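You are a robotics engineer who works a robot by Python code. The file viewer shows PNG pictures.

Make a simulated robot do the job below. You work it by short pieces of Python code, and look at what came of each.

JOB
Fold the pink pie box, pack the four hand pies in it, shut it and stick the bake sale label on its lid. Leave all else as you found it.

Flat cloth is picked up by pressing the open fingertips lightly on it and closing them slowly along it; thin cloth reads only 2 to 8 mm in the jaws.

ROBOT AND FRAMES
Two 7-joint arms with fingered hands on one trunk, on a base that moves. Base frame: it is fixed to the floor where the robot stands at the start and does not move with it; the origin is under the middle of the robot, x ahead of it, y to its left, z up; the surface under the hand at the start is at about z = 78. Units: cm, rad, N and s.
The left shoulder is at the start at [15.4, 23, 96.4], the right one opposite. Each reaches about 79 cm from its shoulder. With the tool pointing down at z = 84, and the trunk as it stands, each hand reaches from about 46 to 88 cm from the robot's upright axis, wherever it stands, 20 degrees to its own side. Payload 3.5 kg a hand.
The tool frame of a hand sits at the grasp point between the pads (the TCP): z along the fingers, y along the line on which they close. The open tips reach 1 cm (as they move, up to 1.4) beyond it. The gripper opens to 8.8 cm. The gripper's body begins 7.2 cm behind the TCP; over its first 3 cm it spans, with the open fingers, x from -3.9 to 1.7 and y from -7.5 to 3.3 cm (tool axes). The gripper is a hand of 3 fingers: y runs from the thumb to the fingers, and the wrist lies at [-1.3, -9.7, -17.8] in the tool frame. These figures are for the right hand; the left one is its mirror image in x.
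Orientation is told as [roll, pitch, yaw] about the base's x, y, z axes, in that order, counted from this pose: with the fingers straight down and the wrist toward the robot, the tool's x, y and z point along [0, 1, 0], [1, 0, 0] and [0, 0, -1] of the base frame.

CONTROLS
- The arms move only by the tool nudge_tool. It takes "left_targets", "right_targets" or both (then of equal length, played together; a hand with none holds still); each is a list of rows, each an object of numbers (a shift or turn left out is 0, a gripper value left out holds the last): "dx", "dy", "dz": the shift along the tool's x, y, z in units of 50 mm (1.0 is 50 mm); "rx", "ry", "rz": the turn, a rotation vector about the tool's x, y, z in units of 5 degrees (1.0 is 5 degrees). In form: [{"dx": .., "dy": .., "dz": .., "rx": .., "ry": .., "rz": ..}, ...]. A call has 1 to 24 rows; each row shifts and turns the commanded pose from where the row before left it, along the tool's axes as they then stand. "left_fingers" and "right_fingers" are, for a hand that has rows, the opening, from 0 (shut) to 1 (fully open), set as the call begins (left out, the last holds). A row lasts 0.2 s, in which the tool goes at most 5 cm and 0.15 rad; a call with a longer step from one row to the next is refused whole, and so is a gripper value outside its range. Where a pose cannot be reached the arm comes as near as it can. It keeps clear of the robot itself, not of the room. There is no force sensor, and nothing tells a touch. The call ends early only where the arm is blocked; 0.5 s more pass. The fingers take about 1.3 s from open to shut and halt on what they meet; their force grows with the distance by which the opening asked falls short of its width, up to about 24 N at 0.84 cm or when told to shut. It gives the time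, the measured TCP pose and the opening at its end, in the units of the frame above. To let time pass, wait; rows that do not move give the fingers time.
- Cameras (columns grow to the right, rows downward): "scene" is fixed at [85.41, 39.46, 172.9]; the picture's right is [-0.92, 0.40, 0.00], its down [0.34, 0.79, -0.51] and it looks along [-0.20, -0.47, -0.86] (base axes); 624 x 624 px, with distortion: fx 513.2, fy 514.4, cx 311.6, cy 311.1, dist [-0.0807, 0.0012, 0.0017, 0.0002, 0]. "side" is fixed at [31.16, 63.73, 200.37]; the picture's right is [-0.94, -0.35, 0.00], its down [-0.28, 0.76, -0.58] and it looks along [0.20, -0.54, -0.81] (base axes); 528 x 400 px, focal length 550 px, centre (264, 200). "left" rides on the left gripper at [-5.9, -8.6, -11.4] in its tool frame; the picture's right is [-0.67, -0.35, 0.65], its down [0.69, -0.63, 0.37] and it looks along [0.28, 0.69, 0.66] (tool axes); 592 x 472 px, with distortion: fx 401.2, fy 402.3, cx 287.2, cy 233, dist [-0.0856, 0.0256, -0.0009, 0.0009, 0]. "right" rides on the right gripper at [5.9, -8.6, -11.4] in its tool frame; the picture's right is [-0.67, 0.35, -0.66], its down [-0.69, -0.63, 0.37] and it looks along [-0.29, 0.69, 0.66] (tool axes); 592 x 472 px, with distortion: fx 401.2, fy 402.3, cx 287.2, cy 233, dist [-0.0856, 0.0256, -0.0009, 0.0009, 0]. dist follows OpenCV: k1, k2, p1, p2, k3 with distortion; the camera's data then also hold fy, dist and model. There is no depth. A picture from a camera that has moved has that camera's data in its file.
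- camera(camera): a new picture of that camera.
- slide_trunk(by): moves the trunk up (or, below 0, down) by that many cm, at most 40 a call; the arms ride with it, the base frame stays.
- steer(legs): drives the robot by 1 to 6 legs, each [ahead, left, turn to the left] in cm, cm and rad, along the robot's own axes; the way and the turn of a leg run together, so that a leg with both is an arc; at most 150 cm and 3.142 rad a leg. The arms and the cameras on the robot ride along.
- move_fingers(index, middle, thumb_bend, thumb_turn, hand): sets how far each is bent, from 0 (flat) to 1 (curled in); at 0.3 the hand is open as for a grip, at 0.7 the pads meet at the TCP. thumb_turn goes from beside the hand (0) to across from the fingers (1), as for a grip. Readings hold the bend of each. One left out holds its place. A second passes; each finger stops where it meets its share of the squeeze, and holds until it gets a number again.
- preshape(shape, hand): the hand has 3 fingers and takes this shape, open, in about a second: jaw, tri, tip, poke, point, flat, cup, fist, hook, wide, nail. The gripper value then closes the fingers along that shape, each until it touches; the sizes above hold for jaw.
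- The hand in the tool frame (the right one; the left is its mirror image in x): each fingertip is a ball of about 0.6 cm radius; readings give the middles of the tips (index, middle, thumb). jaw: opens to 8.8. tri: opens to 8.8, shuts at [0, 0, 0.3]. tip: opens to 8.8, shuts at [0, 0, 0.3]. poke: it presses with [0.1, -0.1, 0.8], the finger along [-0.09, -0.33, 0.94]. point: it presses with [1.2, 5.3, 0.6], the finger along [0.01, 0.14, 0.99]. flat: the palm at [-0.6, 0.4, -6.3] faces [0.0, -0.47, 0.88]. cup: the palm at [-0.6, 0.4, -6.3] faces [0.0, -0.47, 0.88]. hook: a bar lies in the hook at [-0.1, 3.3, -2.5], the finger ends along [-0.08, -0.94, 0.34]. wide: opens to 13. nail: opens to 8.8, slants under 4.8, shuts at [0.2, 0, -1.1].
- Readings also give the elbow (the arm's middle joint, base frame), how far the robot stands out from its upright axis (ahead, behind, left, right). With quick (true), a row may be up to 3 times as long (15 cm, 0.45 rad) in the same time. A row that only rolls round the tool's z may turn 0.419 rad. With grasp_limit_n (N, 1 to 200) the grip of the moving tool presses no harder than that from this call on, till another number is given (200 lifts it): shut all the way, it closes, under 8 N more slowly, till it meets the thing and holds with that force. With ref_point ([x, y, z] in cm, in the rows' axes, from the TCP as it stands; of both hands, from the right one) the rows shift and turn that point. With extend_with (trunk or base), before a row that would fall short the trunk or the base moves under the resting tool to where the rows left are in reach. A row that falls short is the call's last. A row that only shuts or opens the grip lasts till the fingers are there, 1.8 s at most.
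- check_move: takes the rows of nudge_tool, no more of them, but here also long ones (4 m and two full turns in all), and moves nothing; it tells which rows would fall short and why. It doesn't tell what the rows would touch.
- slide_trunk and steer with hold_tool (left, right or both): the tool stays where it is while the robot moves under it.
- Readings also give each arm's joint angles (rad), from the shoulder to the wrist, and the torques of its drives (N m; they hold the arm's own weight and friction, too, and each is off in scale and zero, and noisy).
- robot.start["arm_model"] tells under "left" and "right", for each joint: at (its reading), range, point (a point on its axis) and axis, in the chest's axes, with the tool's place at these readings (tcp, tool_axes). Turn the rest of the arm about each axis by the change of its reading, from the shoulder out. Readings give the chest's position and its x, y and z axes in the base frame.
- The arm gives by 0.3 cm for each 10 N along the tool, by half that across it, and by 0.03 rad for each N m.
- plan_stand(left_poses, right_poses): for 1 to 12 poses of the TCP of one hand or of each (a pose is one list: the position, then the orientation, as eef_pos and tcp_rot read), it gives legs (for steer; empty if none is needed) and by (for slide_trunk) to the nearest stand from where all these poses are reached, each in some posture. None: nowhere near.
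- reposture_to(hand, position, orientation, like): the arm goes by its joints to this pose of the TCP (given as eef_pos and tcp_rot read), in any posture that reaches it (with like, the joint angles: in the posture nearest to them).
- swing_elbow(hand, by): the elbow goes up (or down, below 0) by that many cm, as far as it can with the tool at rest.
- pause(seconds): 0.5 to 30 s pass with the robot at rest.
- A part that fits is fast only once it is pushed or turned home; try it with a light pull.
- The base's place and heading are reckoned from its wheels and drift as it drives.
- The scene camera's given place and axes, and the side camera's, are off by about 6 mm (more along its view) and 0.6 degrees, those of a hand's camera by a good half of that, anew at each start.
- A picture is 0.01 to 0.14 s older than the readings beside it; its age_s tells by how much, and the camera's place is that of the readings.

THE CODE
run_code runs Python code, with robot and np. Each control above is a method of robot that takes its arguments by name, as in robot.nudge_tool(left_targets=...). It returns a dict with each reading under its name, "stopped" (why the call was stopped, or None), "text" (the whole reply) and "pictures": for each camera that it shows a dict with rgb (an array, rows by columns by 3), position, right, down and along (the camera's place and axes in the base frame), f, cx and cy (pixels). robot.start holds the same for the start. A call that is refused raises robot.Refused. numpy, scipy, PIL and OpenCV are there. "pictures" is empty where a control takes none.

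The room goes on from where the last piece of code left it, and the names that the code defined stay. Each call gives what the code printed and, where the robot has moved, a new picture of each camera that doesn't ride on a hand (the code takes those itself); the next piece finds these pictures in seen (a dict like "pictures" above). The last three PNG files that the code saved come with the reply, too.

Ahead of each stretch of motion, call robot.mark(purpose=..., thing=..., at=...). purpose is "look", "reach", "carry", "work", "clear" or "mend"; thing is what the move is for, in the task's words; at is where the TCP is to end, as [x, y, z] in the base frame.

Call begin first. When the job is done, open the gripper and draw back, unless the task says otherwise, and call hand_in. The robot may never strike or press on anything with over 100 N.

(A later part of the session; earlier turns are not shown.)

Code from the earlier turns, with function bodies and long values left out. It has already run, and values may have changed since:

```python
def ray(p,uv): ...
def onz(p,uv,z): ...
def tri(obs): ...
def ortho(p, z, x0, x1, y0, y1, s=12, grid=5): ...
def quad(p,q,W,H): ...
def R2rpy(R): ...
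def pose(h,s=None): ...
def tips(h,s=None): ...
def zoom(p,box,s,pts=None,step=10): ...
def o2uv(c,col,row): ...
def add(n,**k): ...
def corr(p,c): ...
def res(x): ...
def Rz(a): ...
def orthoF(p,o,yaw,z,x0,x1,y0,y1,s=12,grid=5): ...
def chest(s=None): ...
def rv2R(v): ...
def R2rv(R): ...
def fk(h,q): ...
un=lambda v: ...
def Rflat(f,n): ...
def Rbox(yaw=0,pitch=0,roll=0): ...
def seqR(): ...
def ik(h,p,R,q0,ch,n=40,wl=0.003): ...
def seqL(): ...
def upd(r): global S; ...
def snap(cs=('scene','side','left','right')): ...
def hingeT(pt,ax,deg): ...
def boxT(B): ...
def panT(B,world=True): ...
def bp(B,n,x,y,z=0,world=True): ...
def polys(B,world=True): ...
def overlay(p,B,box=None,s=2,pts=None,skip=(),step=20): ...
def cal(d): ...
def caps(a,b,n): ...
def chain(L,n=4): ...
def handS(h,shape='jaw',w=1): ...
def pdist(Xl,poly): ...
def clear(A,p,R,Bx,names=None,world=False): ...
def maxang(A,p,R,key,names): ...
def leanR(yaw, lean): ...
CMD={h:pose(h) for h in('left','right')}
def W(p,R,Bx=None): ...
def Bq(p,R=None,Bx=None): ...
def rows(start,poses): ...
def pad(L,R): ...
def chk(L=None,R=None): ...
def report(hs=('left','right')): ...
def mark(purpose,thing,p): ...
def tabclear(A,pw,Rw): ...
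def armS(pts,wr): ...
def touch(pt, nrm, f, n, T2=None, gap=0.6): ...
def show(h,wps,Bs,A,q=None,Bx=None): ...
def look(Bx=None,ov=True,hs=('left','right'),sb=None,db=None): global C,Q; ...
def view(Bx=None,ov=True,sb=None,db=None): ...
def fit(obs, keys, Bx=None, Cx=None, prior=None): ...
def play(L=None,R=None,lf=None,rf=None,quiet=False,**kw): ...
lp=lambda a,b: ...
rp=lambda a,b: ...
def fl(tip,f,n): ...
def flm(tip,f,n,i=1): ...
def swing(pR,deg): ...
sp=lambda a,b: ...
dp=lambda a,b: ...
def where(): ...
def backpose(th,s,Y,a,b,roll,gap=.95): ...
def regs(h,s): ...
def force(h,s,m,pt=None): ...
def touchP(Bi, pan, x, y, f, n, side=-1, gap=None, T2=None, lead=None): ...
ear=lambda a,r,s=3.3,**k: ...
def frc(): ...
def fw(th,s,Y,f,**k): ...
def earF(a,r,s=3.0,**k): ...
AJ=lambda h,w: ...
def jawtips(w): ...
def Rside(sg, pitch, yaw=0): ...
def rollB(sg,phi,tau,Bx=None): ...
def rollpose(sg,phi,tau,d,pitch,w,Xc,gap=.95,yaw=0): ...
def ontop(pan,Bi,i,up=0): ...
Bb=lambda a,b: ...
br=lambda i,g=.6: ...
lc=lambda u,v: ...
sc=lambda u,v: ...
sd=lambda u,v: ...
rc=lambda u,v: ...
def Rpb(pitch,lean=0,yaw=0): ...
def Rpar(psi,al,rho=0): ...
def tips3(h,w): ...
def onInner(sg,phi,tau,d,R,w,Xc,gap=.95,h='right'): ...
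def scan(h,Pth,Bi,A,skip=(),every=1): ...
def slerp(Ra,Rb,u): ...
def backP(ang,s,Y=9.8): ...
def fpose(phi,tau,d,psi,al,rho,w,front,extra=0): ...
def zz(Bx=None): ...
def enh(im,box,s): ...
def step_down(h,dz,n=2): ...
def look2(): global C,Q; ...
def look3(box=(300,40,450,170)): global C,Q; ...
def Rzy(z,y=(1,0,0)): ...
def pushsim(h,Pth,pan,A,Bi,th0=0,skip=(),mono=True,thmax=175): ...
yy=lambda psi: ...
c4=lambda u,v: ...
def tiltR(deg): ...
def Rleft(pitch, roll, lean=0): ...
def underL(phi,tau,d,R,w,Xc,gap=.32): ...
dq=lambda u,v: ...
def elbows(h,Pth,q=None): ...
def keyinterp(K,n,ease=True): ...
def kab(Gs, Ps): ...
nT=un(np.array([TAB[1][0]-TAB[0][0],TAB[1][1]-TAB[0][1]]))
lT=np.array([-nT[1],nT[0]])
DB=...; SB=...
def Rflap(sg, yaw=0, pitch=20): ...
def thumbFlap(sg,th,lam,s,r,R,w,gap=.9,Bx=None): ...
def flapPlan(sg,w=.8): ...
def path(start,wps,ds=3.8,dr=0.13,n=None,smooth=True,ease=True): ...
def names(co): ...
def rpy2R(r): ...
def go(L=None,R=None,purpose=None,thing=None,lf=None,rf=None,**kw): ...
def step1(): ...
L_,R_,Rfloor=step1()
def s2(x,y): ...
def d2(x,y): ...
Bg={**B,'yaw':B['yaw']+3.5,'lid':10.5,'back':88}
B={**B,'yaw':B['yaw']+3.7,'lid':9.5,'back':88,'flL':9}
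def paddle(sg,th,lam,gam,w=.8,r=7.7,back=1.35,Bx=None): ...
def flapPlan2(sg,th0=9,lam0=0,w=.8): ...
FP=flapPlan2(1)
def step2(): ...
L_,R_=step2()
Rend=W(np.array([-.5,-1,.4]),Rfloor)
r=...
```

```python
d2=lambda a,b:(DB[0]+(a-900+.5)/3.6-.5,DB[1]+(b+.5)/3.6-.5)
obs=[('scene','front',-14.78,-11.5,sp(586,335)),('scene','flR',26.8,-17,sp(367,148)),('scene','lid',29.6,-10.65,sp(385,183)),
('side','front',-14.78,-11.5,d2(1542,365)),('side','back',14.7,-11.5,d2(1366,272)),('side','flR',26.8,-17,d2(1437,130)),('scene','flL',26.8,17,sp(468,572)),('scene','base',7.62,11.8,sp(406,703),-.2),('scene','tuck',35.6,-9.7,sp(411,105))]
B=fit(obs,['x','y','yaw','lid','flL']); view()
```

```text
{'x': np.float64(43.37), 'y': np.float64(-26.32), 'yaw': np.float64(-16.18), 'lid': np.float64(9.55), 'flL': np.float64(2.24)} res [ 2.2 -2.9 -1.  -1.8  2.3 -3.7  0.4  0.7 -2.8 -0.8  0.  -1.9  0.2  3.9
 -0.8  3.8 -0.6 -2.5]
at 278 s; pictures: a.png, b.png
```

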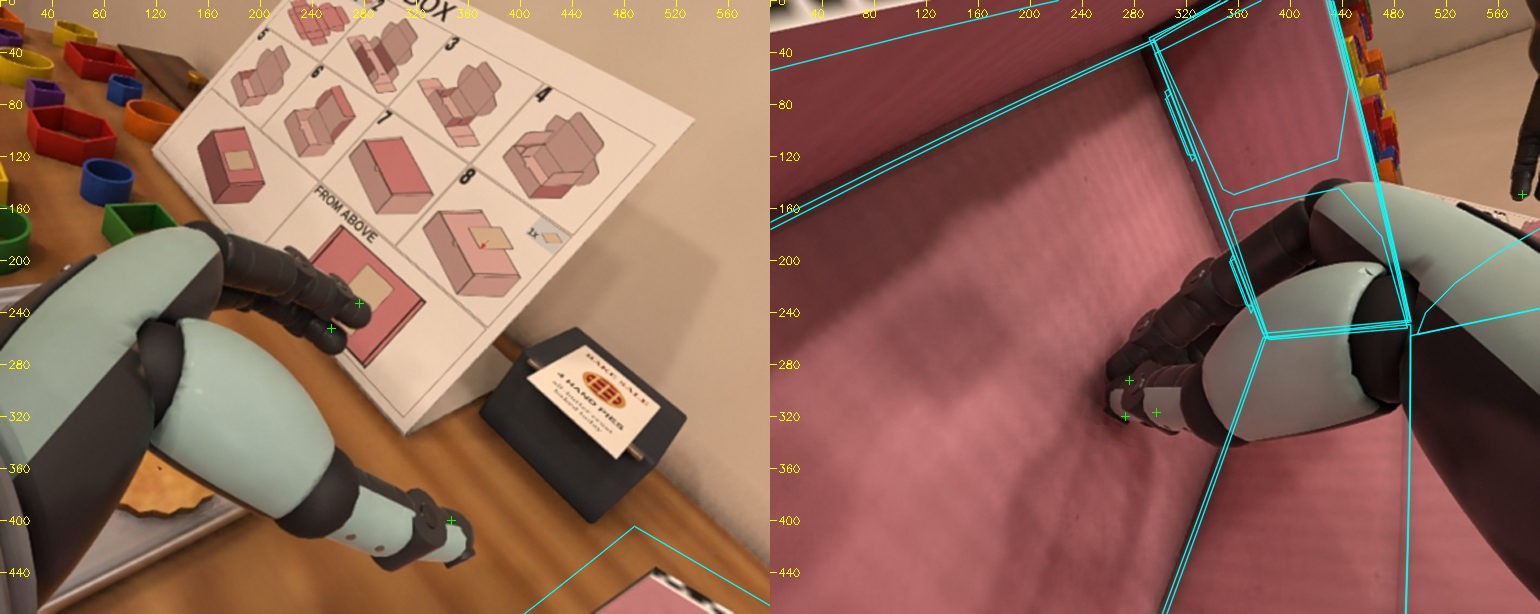

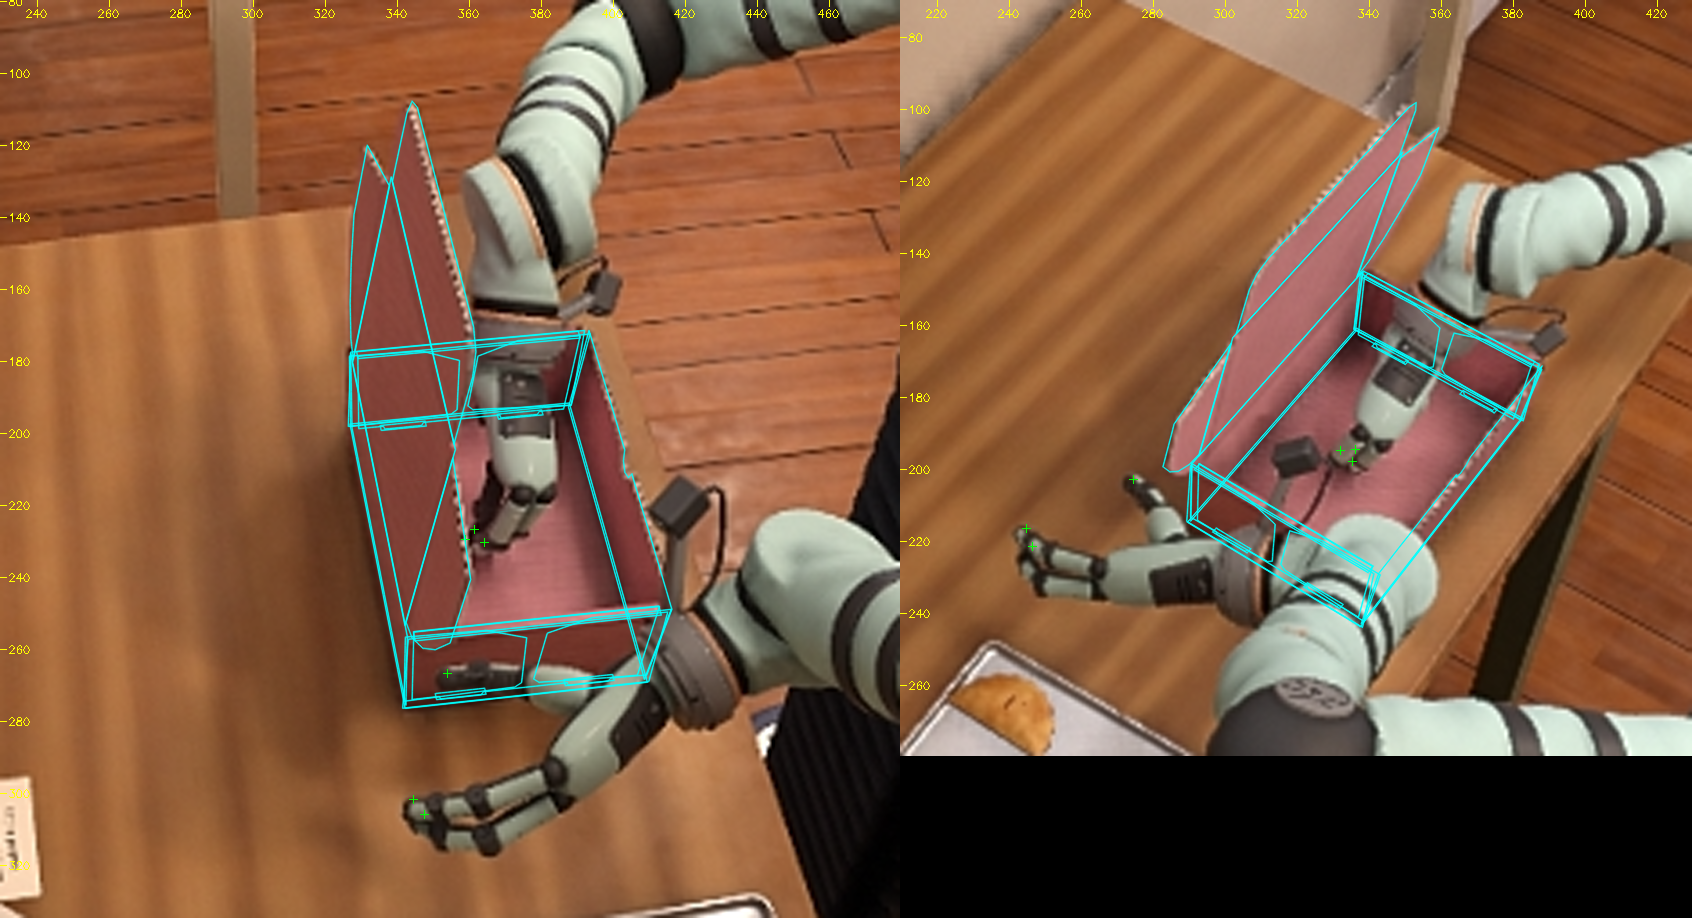

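```python
obs2=obs+[('left','flL',26.8,17,lp(655,572))]*2
B=fit(obs2,['x','y','yaw','lid','flL'])
print(Bq(tips('left')).round(2))
FP=flapPlan2(1,th0=max(B['flL'],3)); show('left',[f[0] for f in FP],[f[1] for f in FP],AJ('left',.8))
Lf=[W(*f[0]) for f in FP]; r=chk(Lf)
```

```text
{'x': np.float64(43.45), 'y': np.float64(-26.68), 'yaw': np.float64(-17.28), 'lid': np.float64(9.28), 'flL': np.float64(11.88)} res [ 2.2 -3.9 -0.7 -4.6  1.2 -6.4  1.2  0.  -0.8 -2.7  2.3 -3.5  4.3 -0.4
 -5.1  0.7 -2.1 -5.2 -2.1 -1.9 -2.1 -1.9]
[[ 9.67 27.72 14.88]
 [ 9.08 27.91 13.58]
 [ 6.72 20.   14.46]]
tip on flap 7.4884147415881905 5.275464621313484 -0.9652044069485514
[ 8.6 20.8 14.5] [('flL', (0.1, 33)), ('lid', (5.65, 35)), ('oL', (8.39, 35))] tab (13.18, 23) ik 0.0 [ 1.9  1.2 -1.9  2.2  2.8  1.7 -0.2]
[ 7.3 20.5 14.2] [('flL', (0.1, 33)), ('lid', (5.44, 35)), ('oL', (8.01, 35))] tab (12.93, 23) ik 0.0 [ 1.8  1.2 -1.8  2.3  2.7  1.8 -0.3]
[ 6.3 20.1 14. ] [('flL', (0.1, 33)), ('lid', (5.24, 35)), ('oL', (7.6, 35))] tab (12.72, 23) ik 0.0 [ 1.7  1.2 -1.7  2.3  2.7  1.9 -0.4]
[ 5.2 19.2 13.8] [('flL', (0.1, 33)), ('lid', (4.96, 35)), ('oL', (6.99, 35))] tab (12.51, 23) ik 0.0 [ 1.6  1.2 -1.6  2.3  2.6  1.9 -0.5]
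[ 4.5 18.1 13.9] [('flL', (0.1, 33)), ('lid', (4.7, 35)), ('oL', (6.62, 35))] tab (12.59, 23) ik 0.0 [ 1.6  1.2 -1.6  2.3  2.5  2.  -0.5]
[ 4.3 17.  14. ] [('flL', (0.11, 35)), ('lid', (4.59, 35)), ('oL', (6.44, 35))] tab (12.73, 23) ik 0.0 [ 1.5  1.1 -1.5  2.4  2.5  2.  -0.6]
[ 4.3 15.7 14.2] [('flL', (0.12, 35)), ('lid', (4.43, 35)), ('oL', (6.49, 35))] tab (12.92, 23) ik 0.0 [ 1.5  1.1 -1.4  2.3  2.5  2.  -0.7]
[ 5.  14.5 14.7] [('flL', (0.13, 35)), ('lid', (4.26, 35)), ('sL', (6.89, 35))] tab (13.33, 23) ik 0.0 [ 1.4  1.1 -1.3  2.3  2.5  2.  -0.7]
[ 6.1 13.4 15. ] [('flL', (0.14, 35)), ('lid', (4.05, 35)), ('sL', (7.39, 35))] tab (13.73, 23) ik 0.0 [ 1.4  1.  -1.3  2.3  2.5  1.9 -0.8]
[ 7.3 12.6 15.3] [('flL', (0.15, 35)), ('lid', (3.69, 35)), ('tuck', (7.46, 11))] tab (13.97, 23) ik 0.0 [ 1.3  1.  -1.2  2.2  2.6  1.9 -0.8]
[ 8.6 11.9 15.4] [('flL', (0.16, 35)), ('lid', (3.25, 35)), ('tuck', (6.63, 11))] tab (14.05, 23) ik 0.0 [ 1.2  0.9 -1.1  2.2  2.6  1.8 -0.9]
[ 9.7 11.4 15.3] [('flL', (0.16, 35)), ('lid', (2.82, 35)), ('tuck', (6.04, 11))] tab (13.97, 23) ik 0.0 [ 1.2  0.9 -1.   2.1  2.6  1.8 -0.9]
[10.4 11.1 15.2] [('flL', (0.16, 35)), ('lid', (2.47, 35)), ('tuck', (5.72, 11))] tab (13.83, 23) ik 0.0 [ 1.1  0.8 -0.9  2.1  2.6  1.7 -1. ]
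every row is in reach
left fingertips at the last pose, as now bent (base frame): [[60.2, -16.9, 94.0], [59.9, -16.4, 92.7], [53.5, -21.7, 93.5]]
at 278 s; pictures: scene, side
```

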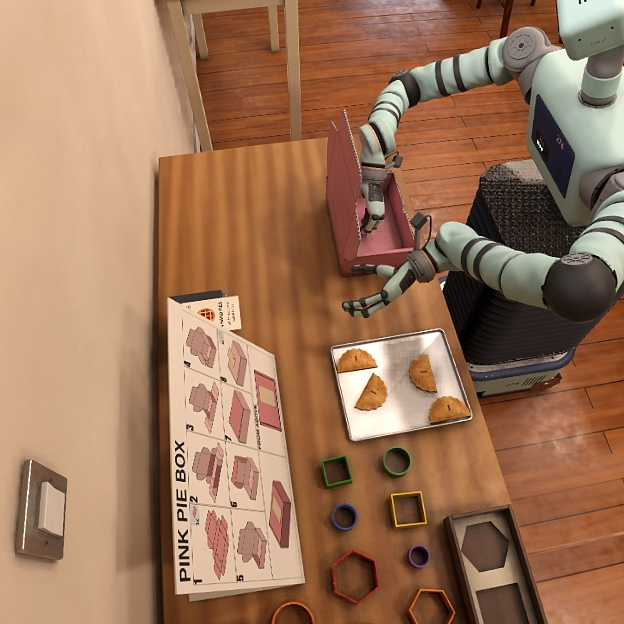

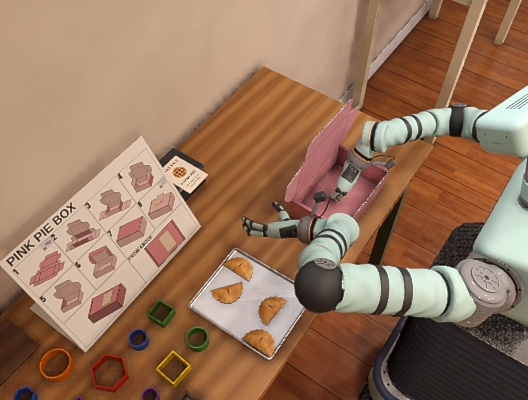

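```python
B.update(x=43.4,y=-26.48,yaw=-16.6,lid=9.4,flL=8)
FP=flapPlan2(1,th0=8)
s0=FP[0][0]; pre=(s0[0]+s0[1][:,1]*1.3+[.3,0,0],s0[1])
Lf=path(CMD['left'],[W(*pre)],n=2)+[W(*f[0]) for f in FP[:6]]
Rp=[(CMD['right'][0]+[0,0,-.15],CMD['right'][1])]
r=go(Lf,Rp,'work','left flap of the lid')
frc(); look(FP[5][1])
```

```text
tip on flap 7.4856089826601355 5.276587035780395 -0.9644473288311907
EXTRA {"left joints allow a turn about the tool's z of": [4.014, -0.175], "right joints allow a turn about the tool's z of": [2.094, -4.014]}
left tcp(box) [ 4.24 17.19 14.02] err [ 0.    0.23 -0.01] rot [-0.3  0.2 -0.1] w 7.16 bend [0.38, 0.38, 0.38, 0.99] 
   tips [[6.58, 20.56, 14.31], [6.01, 20.82, 13.01], [2.39, 13.33, 13.8]] 
   q [1.974, 1.091, -2.033, 2.379, 2.655, 2.014, -0.218] tau [16.7, 1.78, 7.27, 0.01, -0.4, -0.3, 0.05] elbow [-16.  39.  36.]
right tcp(box) [ 0.63 -0.34  1.07] err [-0.07  0.25  0.92] rot [ 0.5 -0.1  0.1] w 0.01 bend [0.71, 0.71, 0.7, 1.0] 
   tips [[0.13, 0.0, 0.66], [1.34, -0.21, 0.98], [0.67, -0.27, 0.96]] 
   q [1.086, 0.653, -0.791, 1.834, 1.517, -1.332, -0.229] tau [1.73, 5.85, -2.99, -0.84, 0.11, -2.33, -0.02] elbow [-16. -35.  12.]
F right (box axes) [ -2.4  -4.9 -20.6] F left [ 1.3 -1.2  0.5]
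at 281 s; pictures: scene, side, a.png, b.png
```

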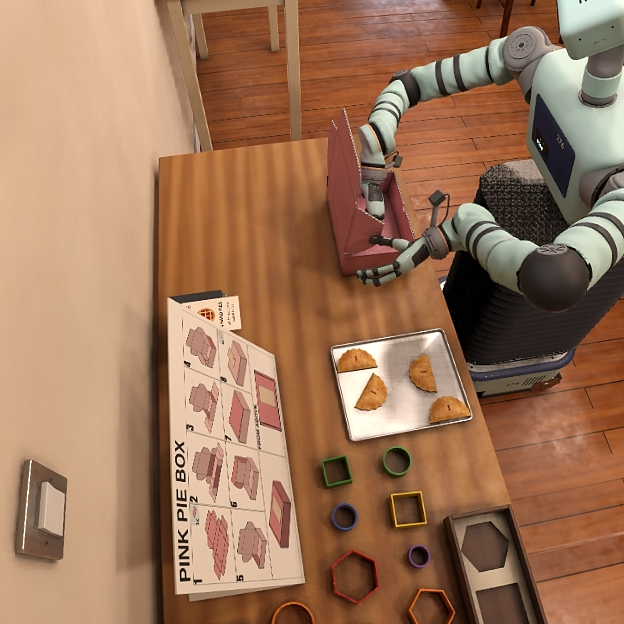

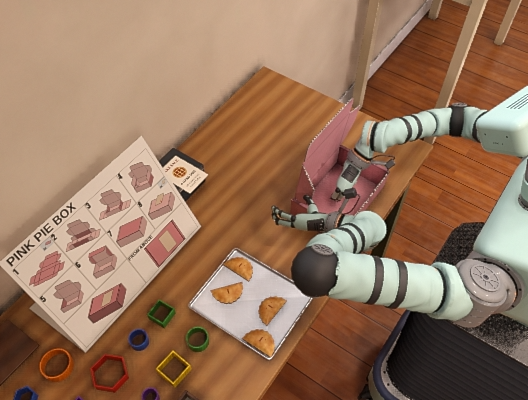

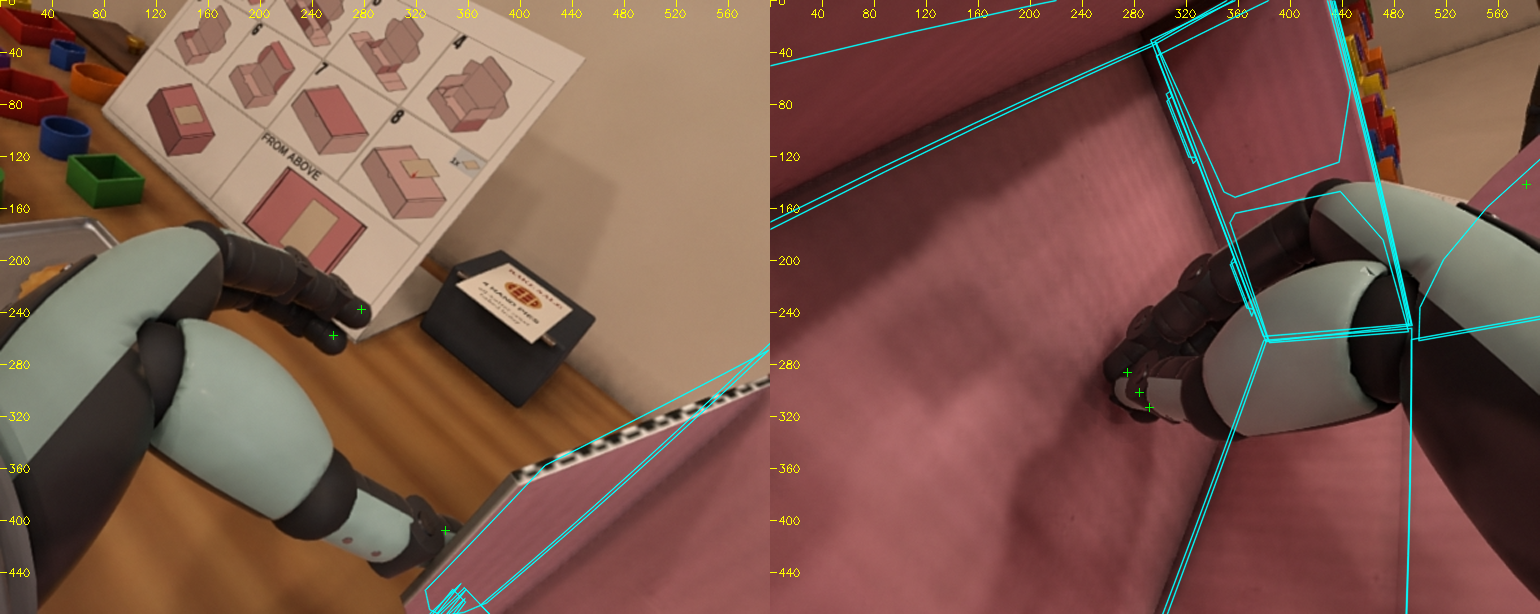

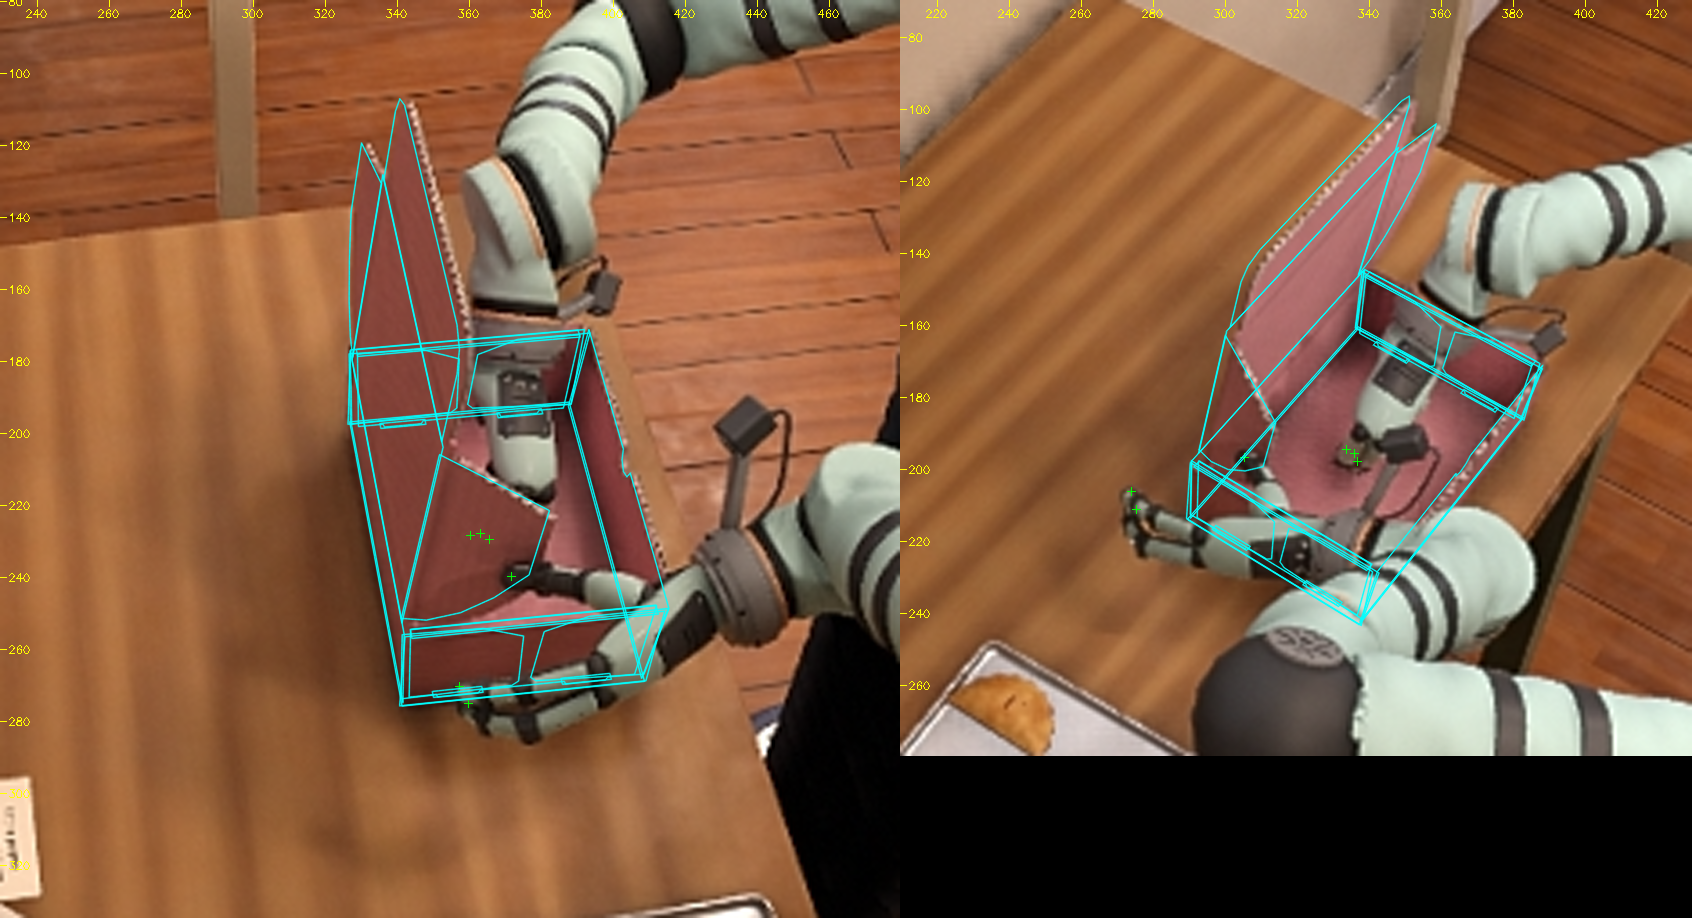

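```python
Lf=[W(f[0][0]+[0,-.15,0],f[0][1]) for f in FP[6:]]
r=go(Lf,None,'work','left flap of the lid')
frc(); look(FP[-1][1])
```

```text
EXTRA {"left joints allow a turn about the tool's z of": [4.538, 0.0]}
left tcp(box) [10.35 11.24 15.11] err [-0.01  0.3  -0.04] rot [-0.2 -0.  -0.1] w 7.06 bend [0.38, 0.38, 0.38, 0.98] 
   tips [[13.16, 14.23, 15.41], [12.65, 14.57, 14.12], [8.08, 7.59, 15.15]] 
   q [1.939, 0.998, -1.883, 2.14, 2.826, 1.679, -0.208] tau [17.42, 3.4, 7.71, -0.64, -0.28, -0.17, 0.02] elbow [-15.  37.  35.]
right tcp(box) [ 0.63 -0.37  1.07] err [-0.07  0.22  0.92] rot [ 0.5 -0.1  0.1] w 0.01 bend [0.71, 0.71, 0.7, 1.0] 
   tips [[0.13, 0.11, 0.58], [1.34, -0.24, 0.98], [0.71, -0.16, 1.0]] 
   q [1.089, 0.654, -0.791, 1.838, 1.518, -1.333, -0.225] tau [1.93, 5.23, -2.88, -1.1, 0.13, -2.32, -0.02] elbow [-16. -36.  12.]
F right (box axes) [ -2.   -4.2 -21.1] F left [ 0.6 -0.6  0.3]
at 282 s; pictures: scene, side, a.png, b.png
```

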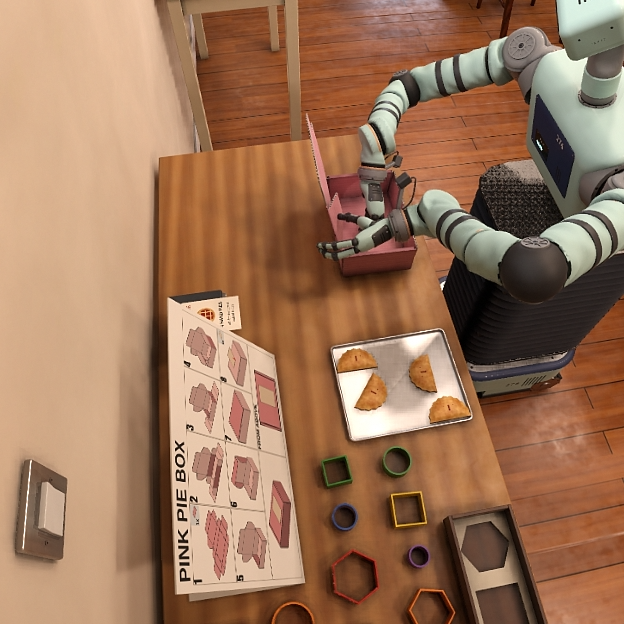

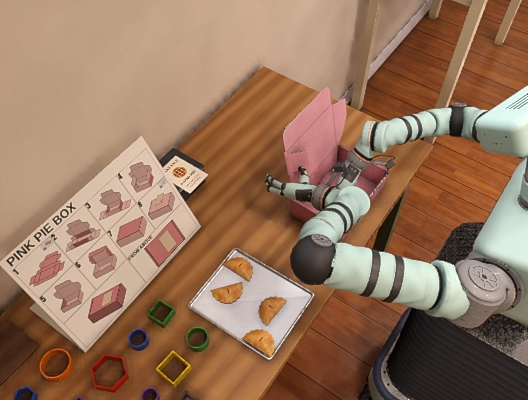

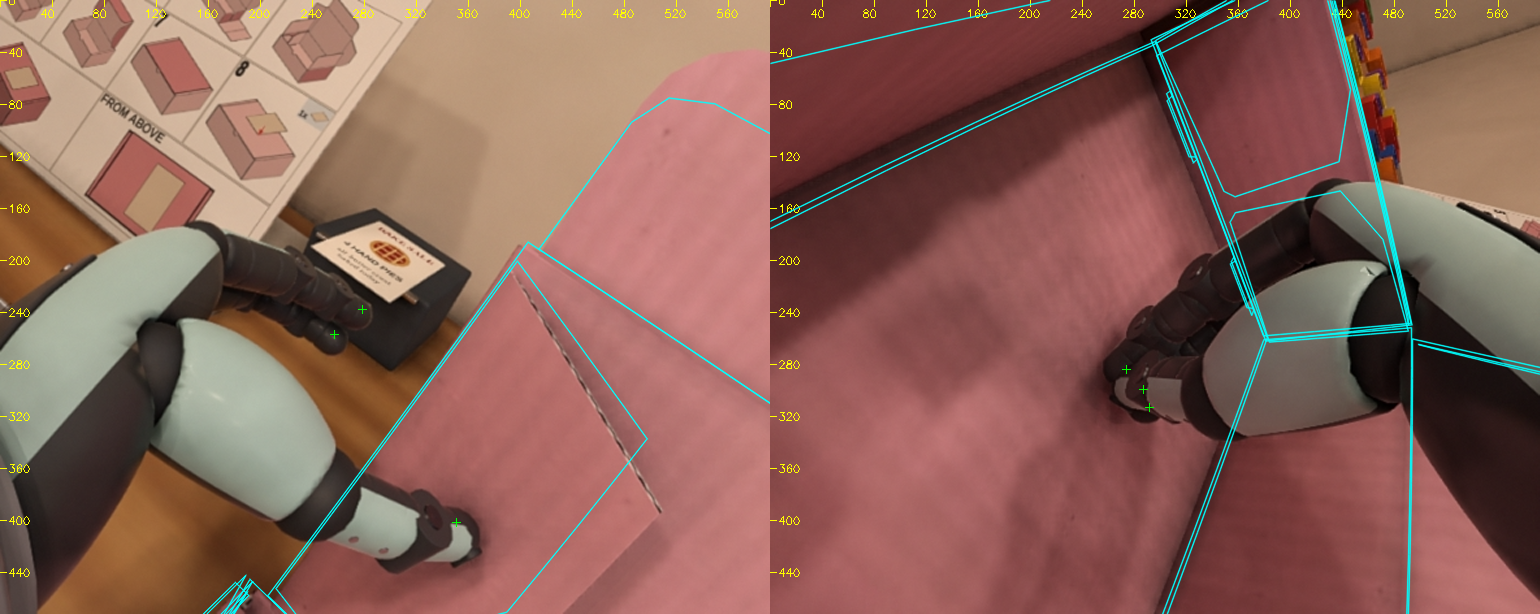

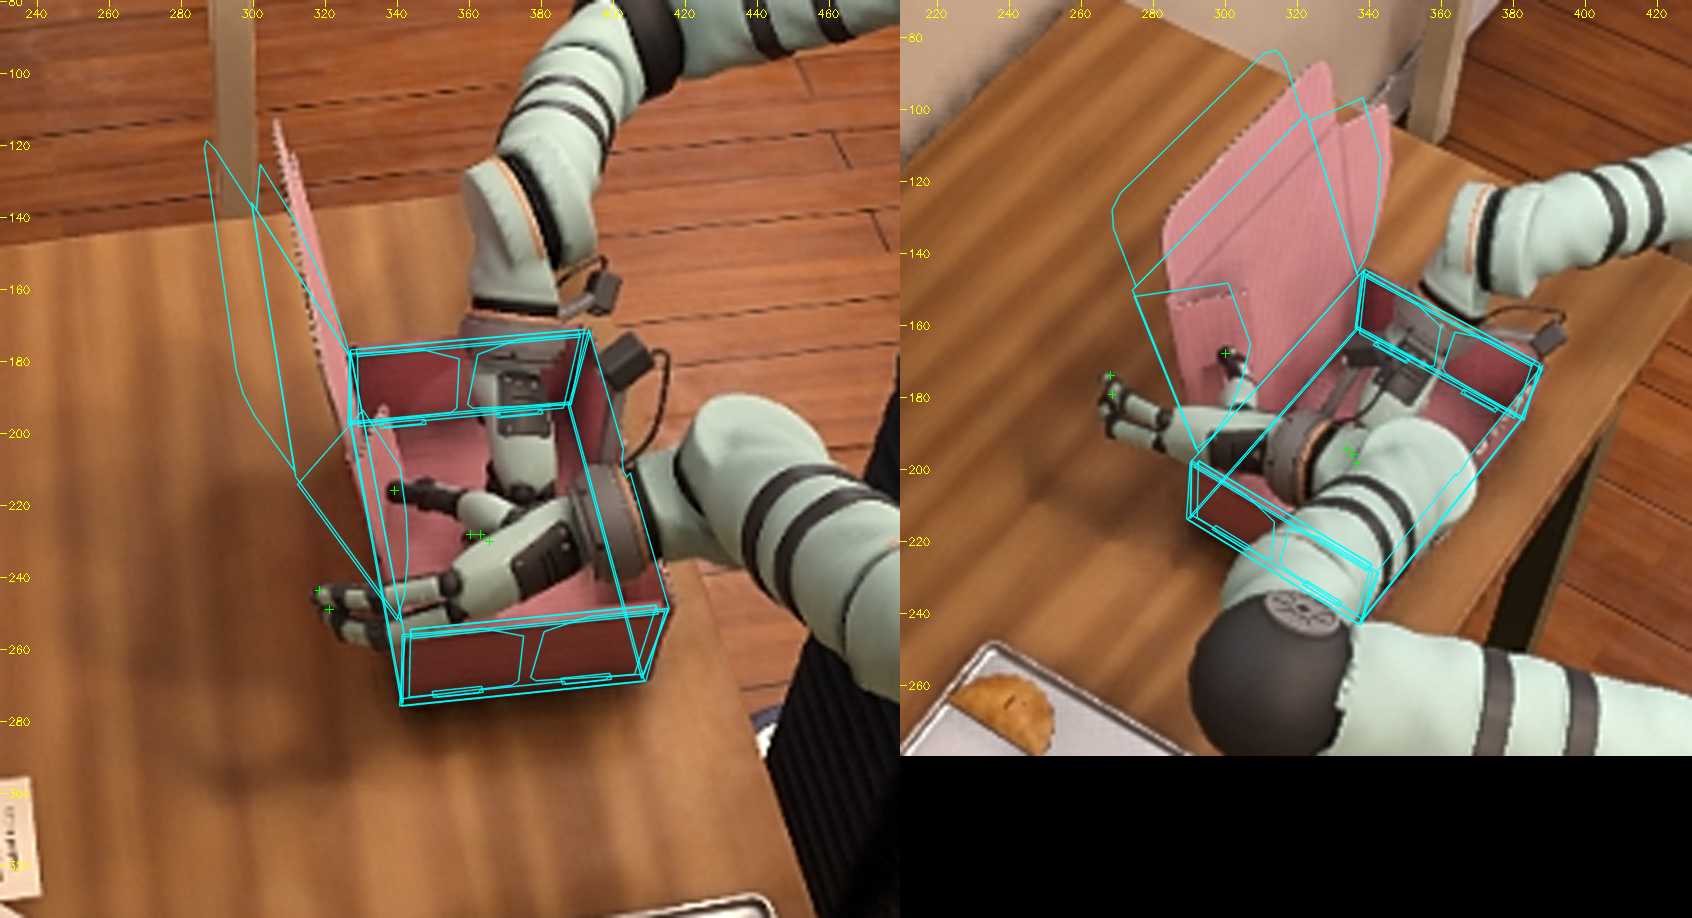

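```python
obs=[('scene','tuck',35.6,-9.7,sp(277,120)),('side','flR',26.8,-17,d2(1383,105)),('left','flL',26.8,17,lp(660,512)),('side','flL',26.8,17,d2(1243,290)),('scene','flL',26.8,17,sp(383,408)),('side','lid',29.6,10.65,d2(1165,298))]
Bf=fit(obs,['lid','flL'],{**B,'lid':-12,'flL':155})
T=panT(Bf,False)['flL']; print((Bq(tips('left')[2])-T[:3,3])@T[:3,:3]-[14.7,10.65,0]); view(Bf)
```

```text
{'lid': np.float64(-10.95), 'flL': np.float64(158.13)} res [-0.6 -3.1  3.3 -1.3  1.7 -6.7  3.6 -1.2  1.7 -4.   0.4  0.7]
[ 8.01456665  3.44566156 -0.46849963]
at 282 s; pictures: a.png, b.png
```

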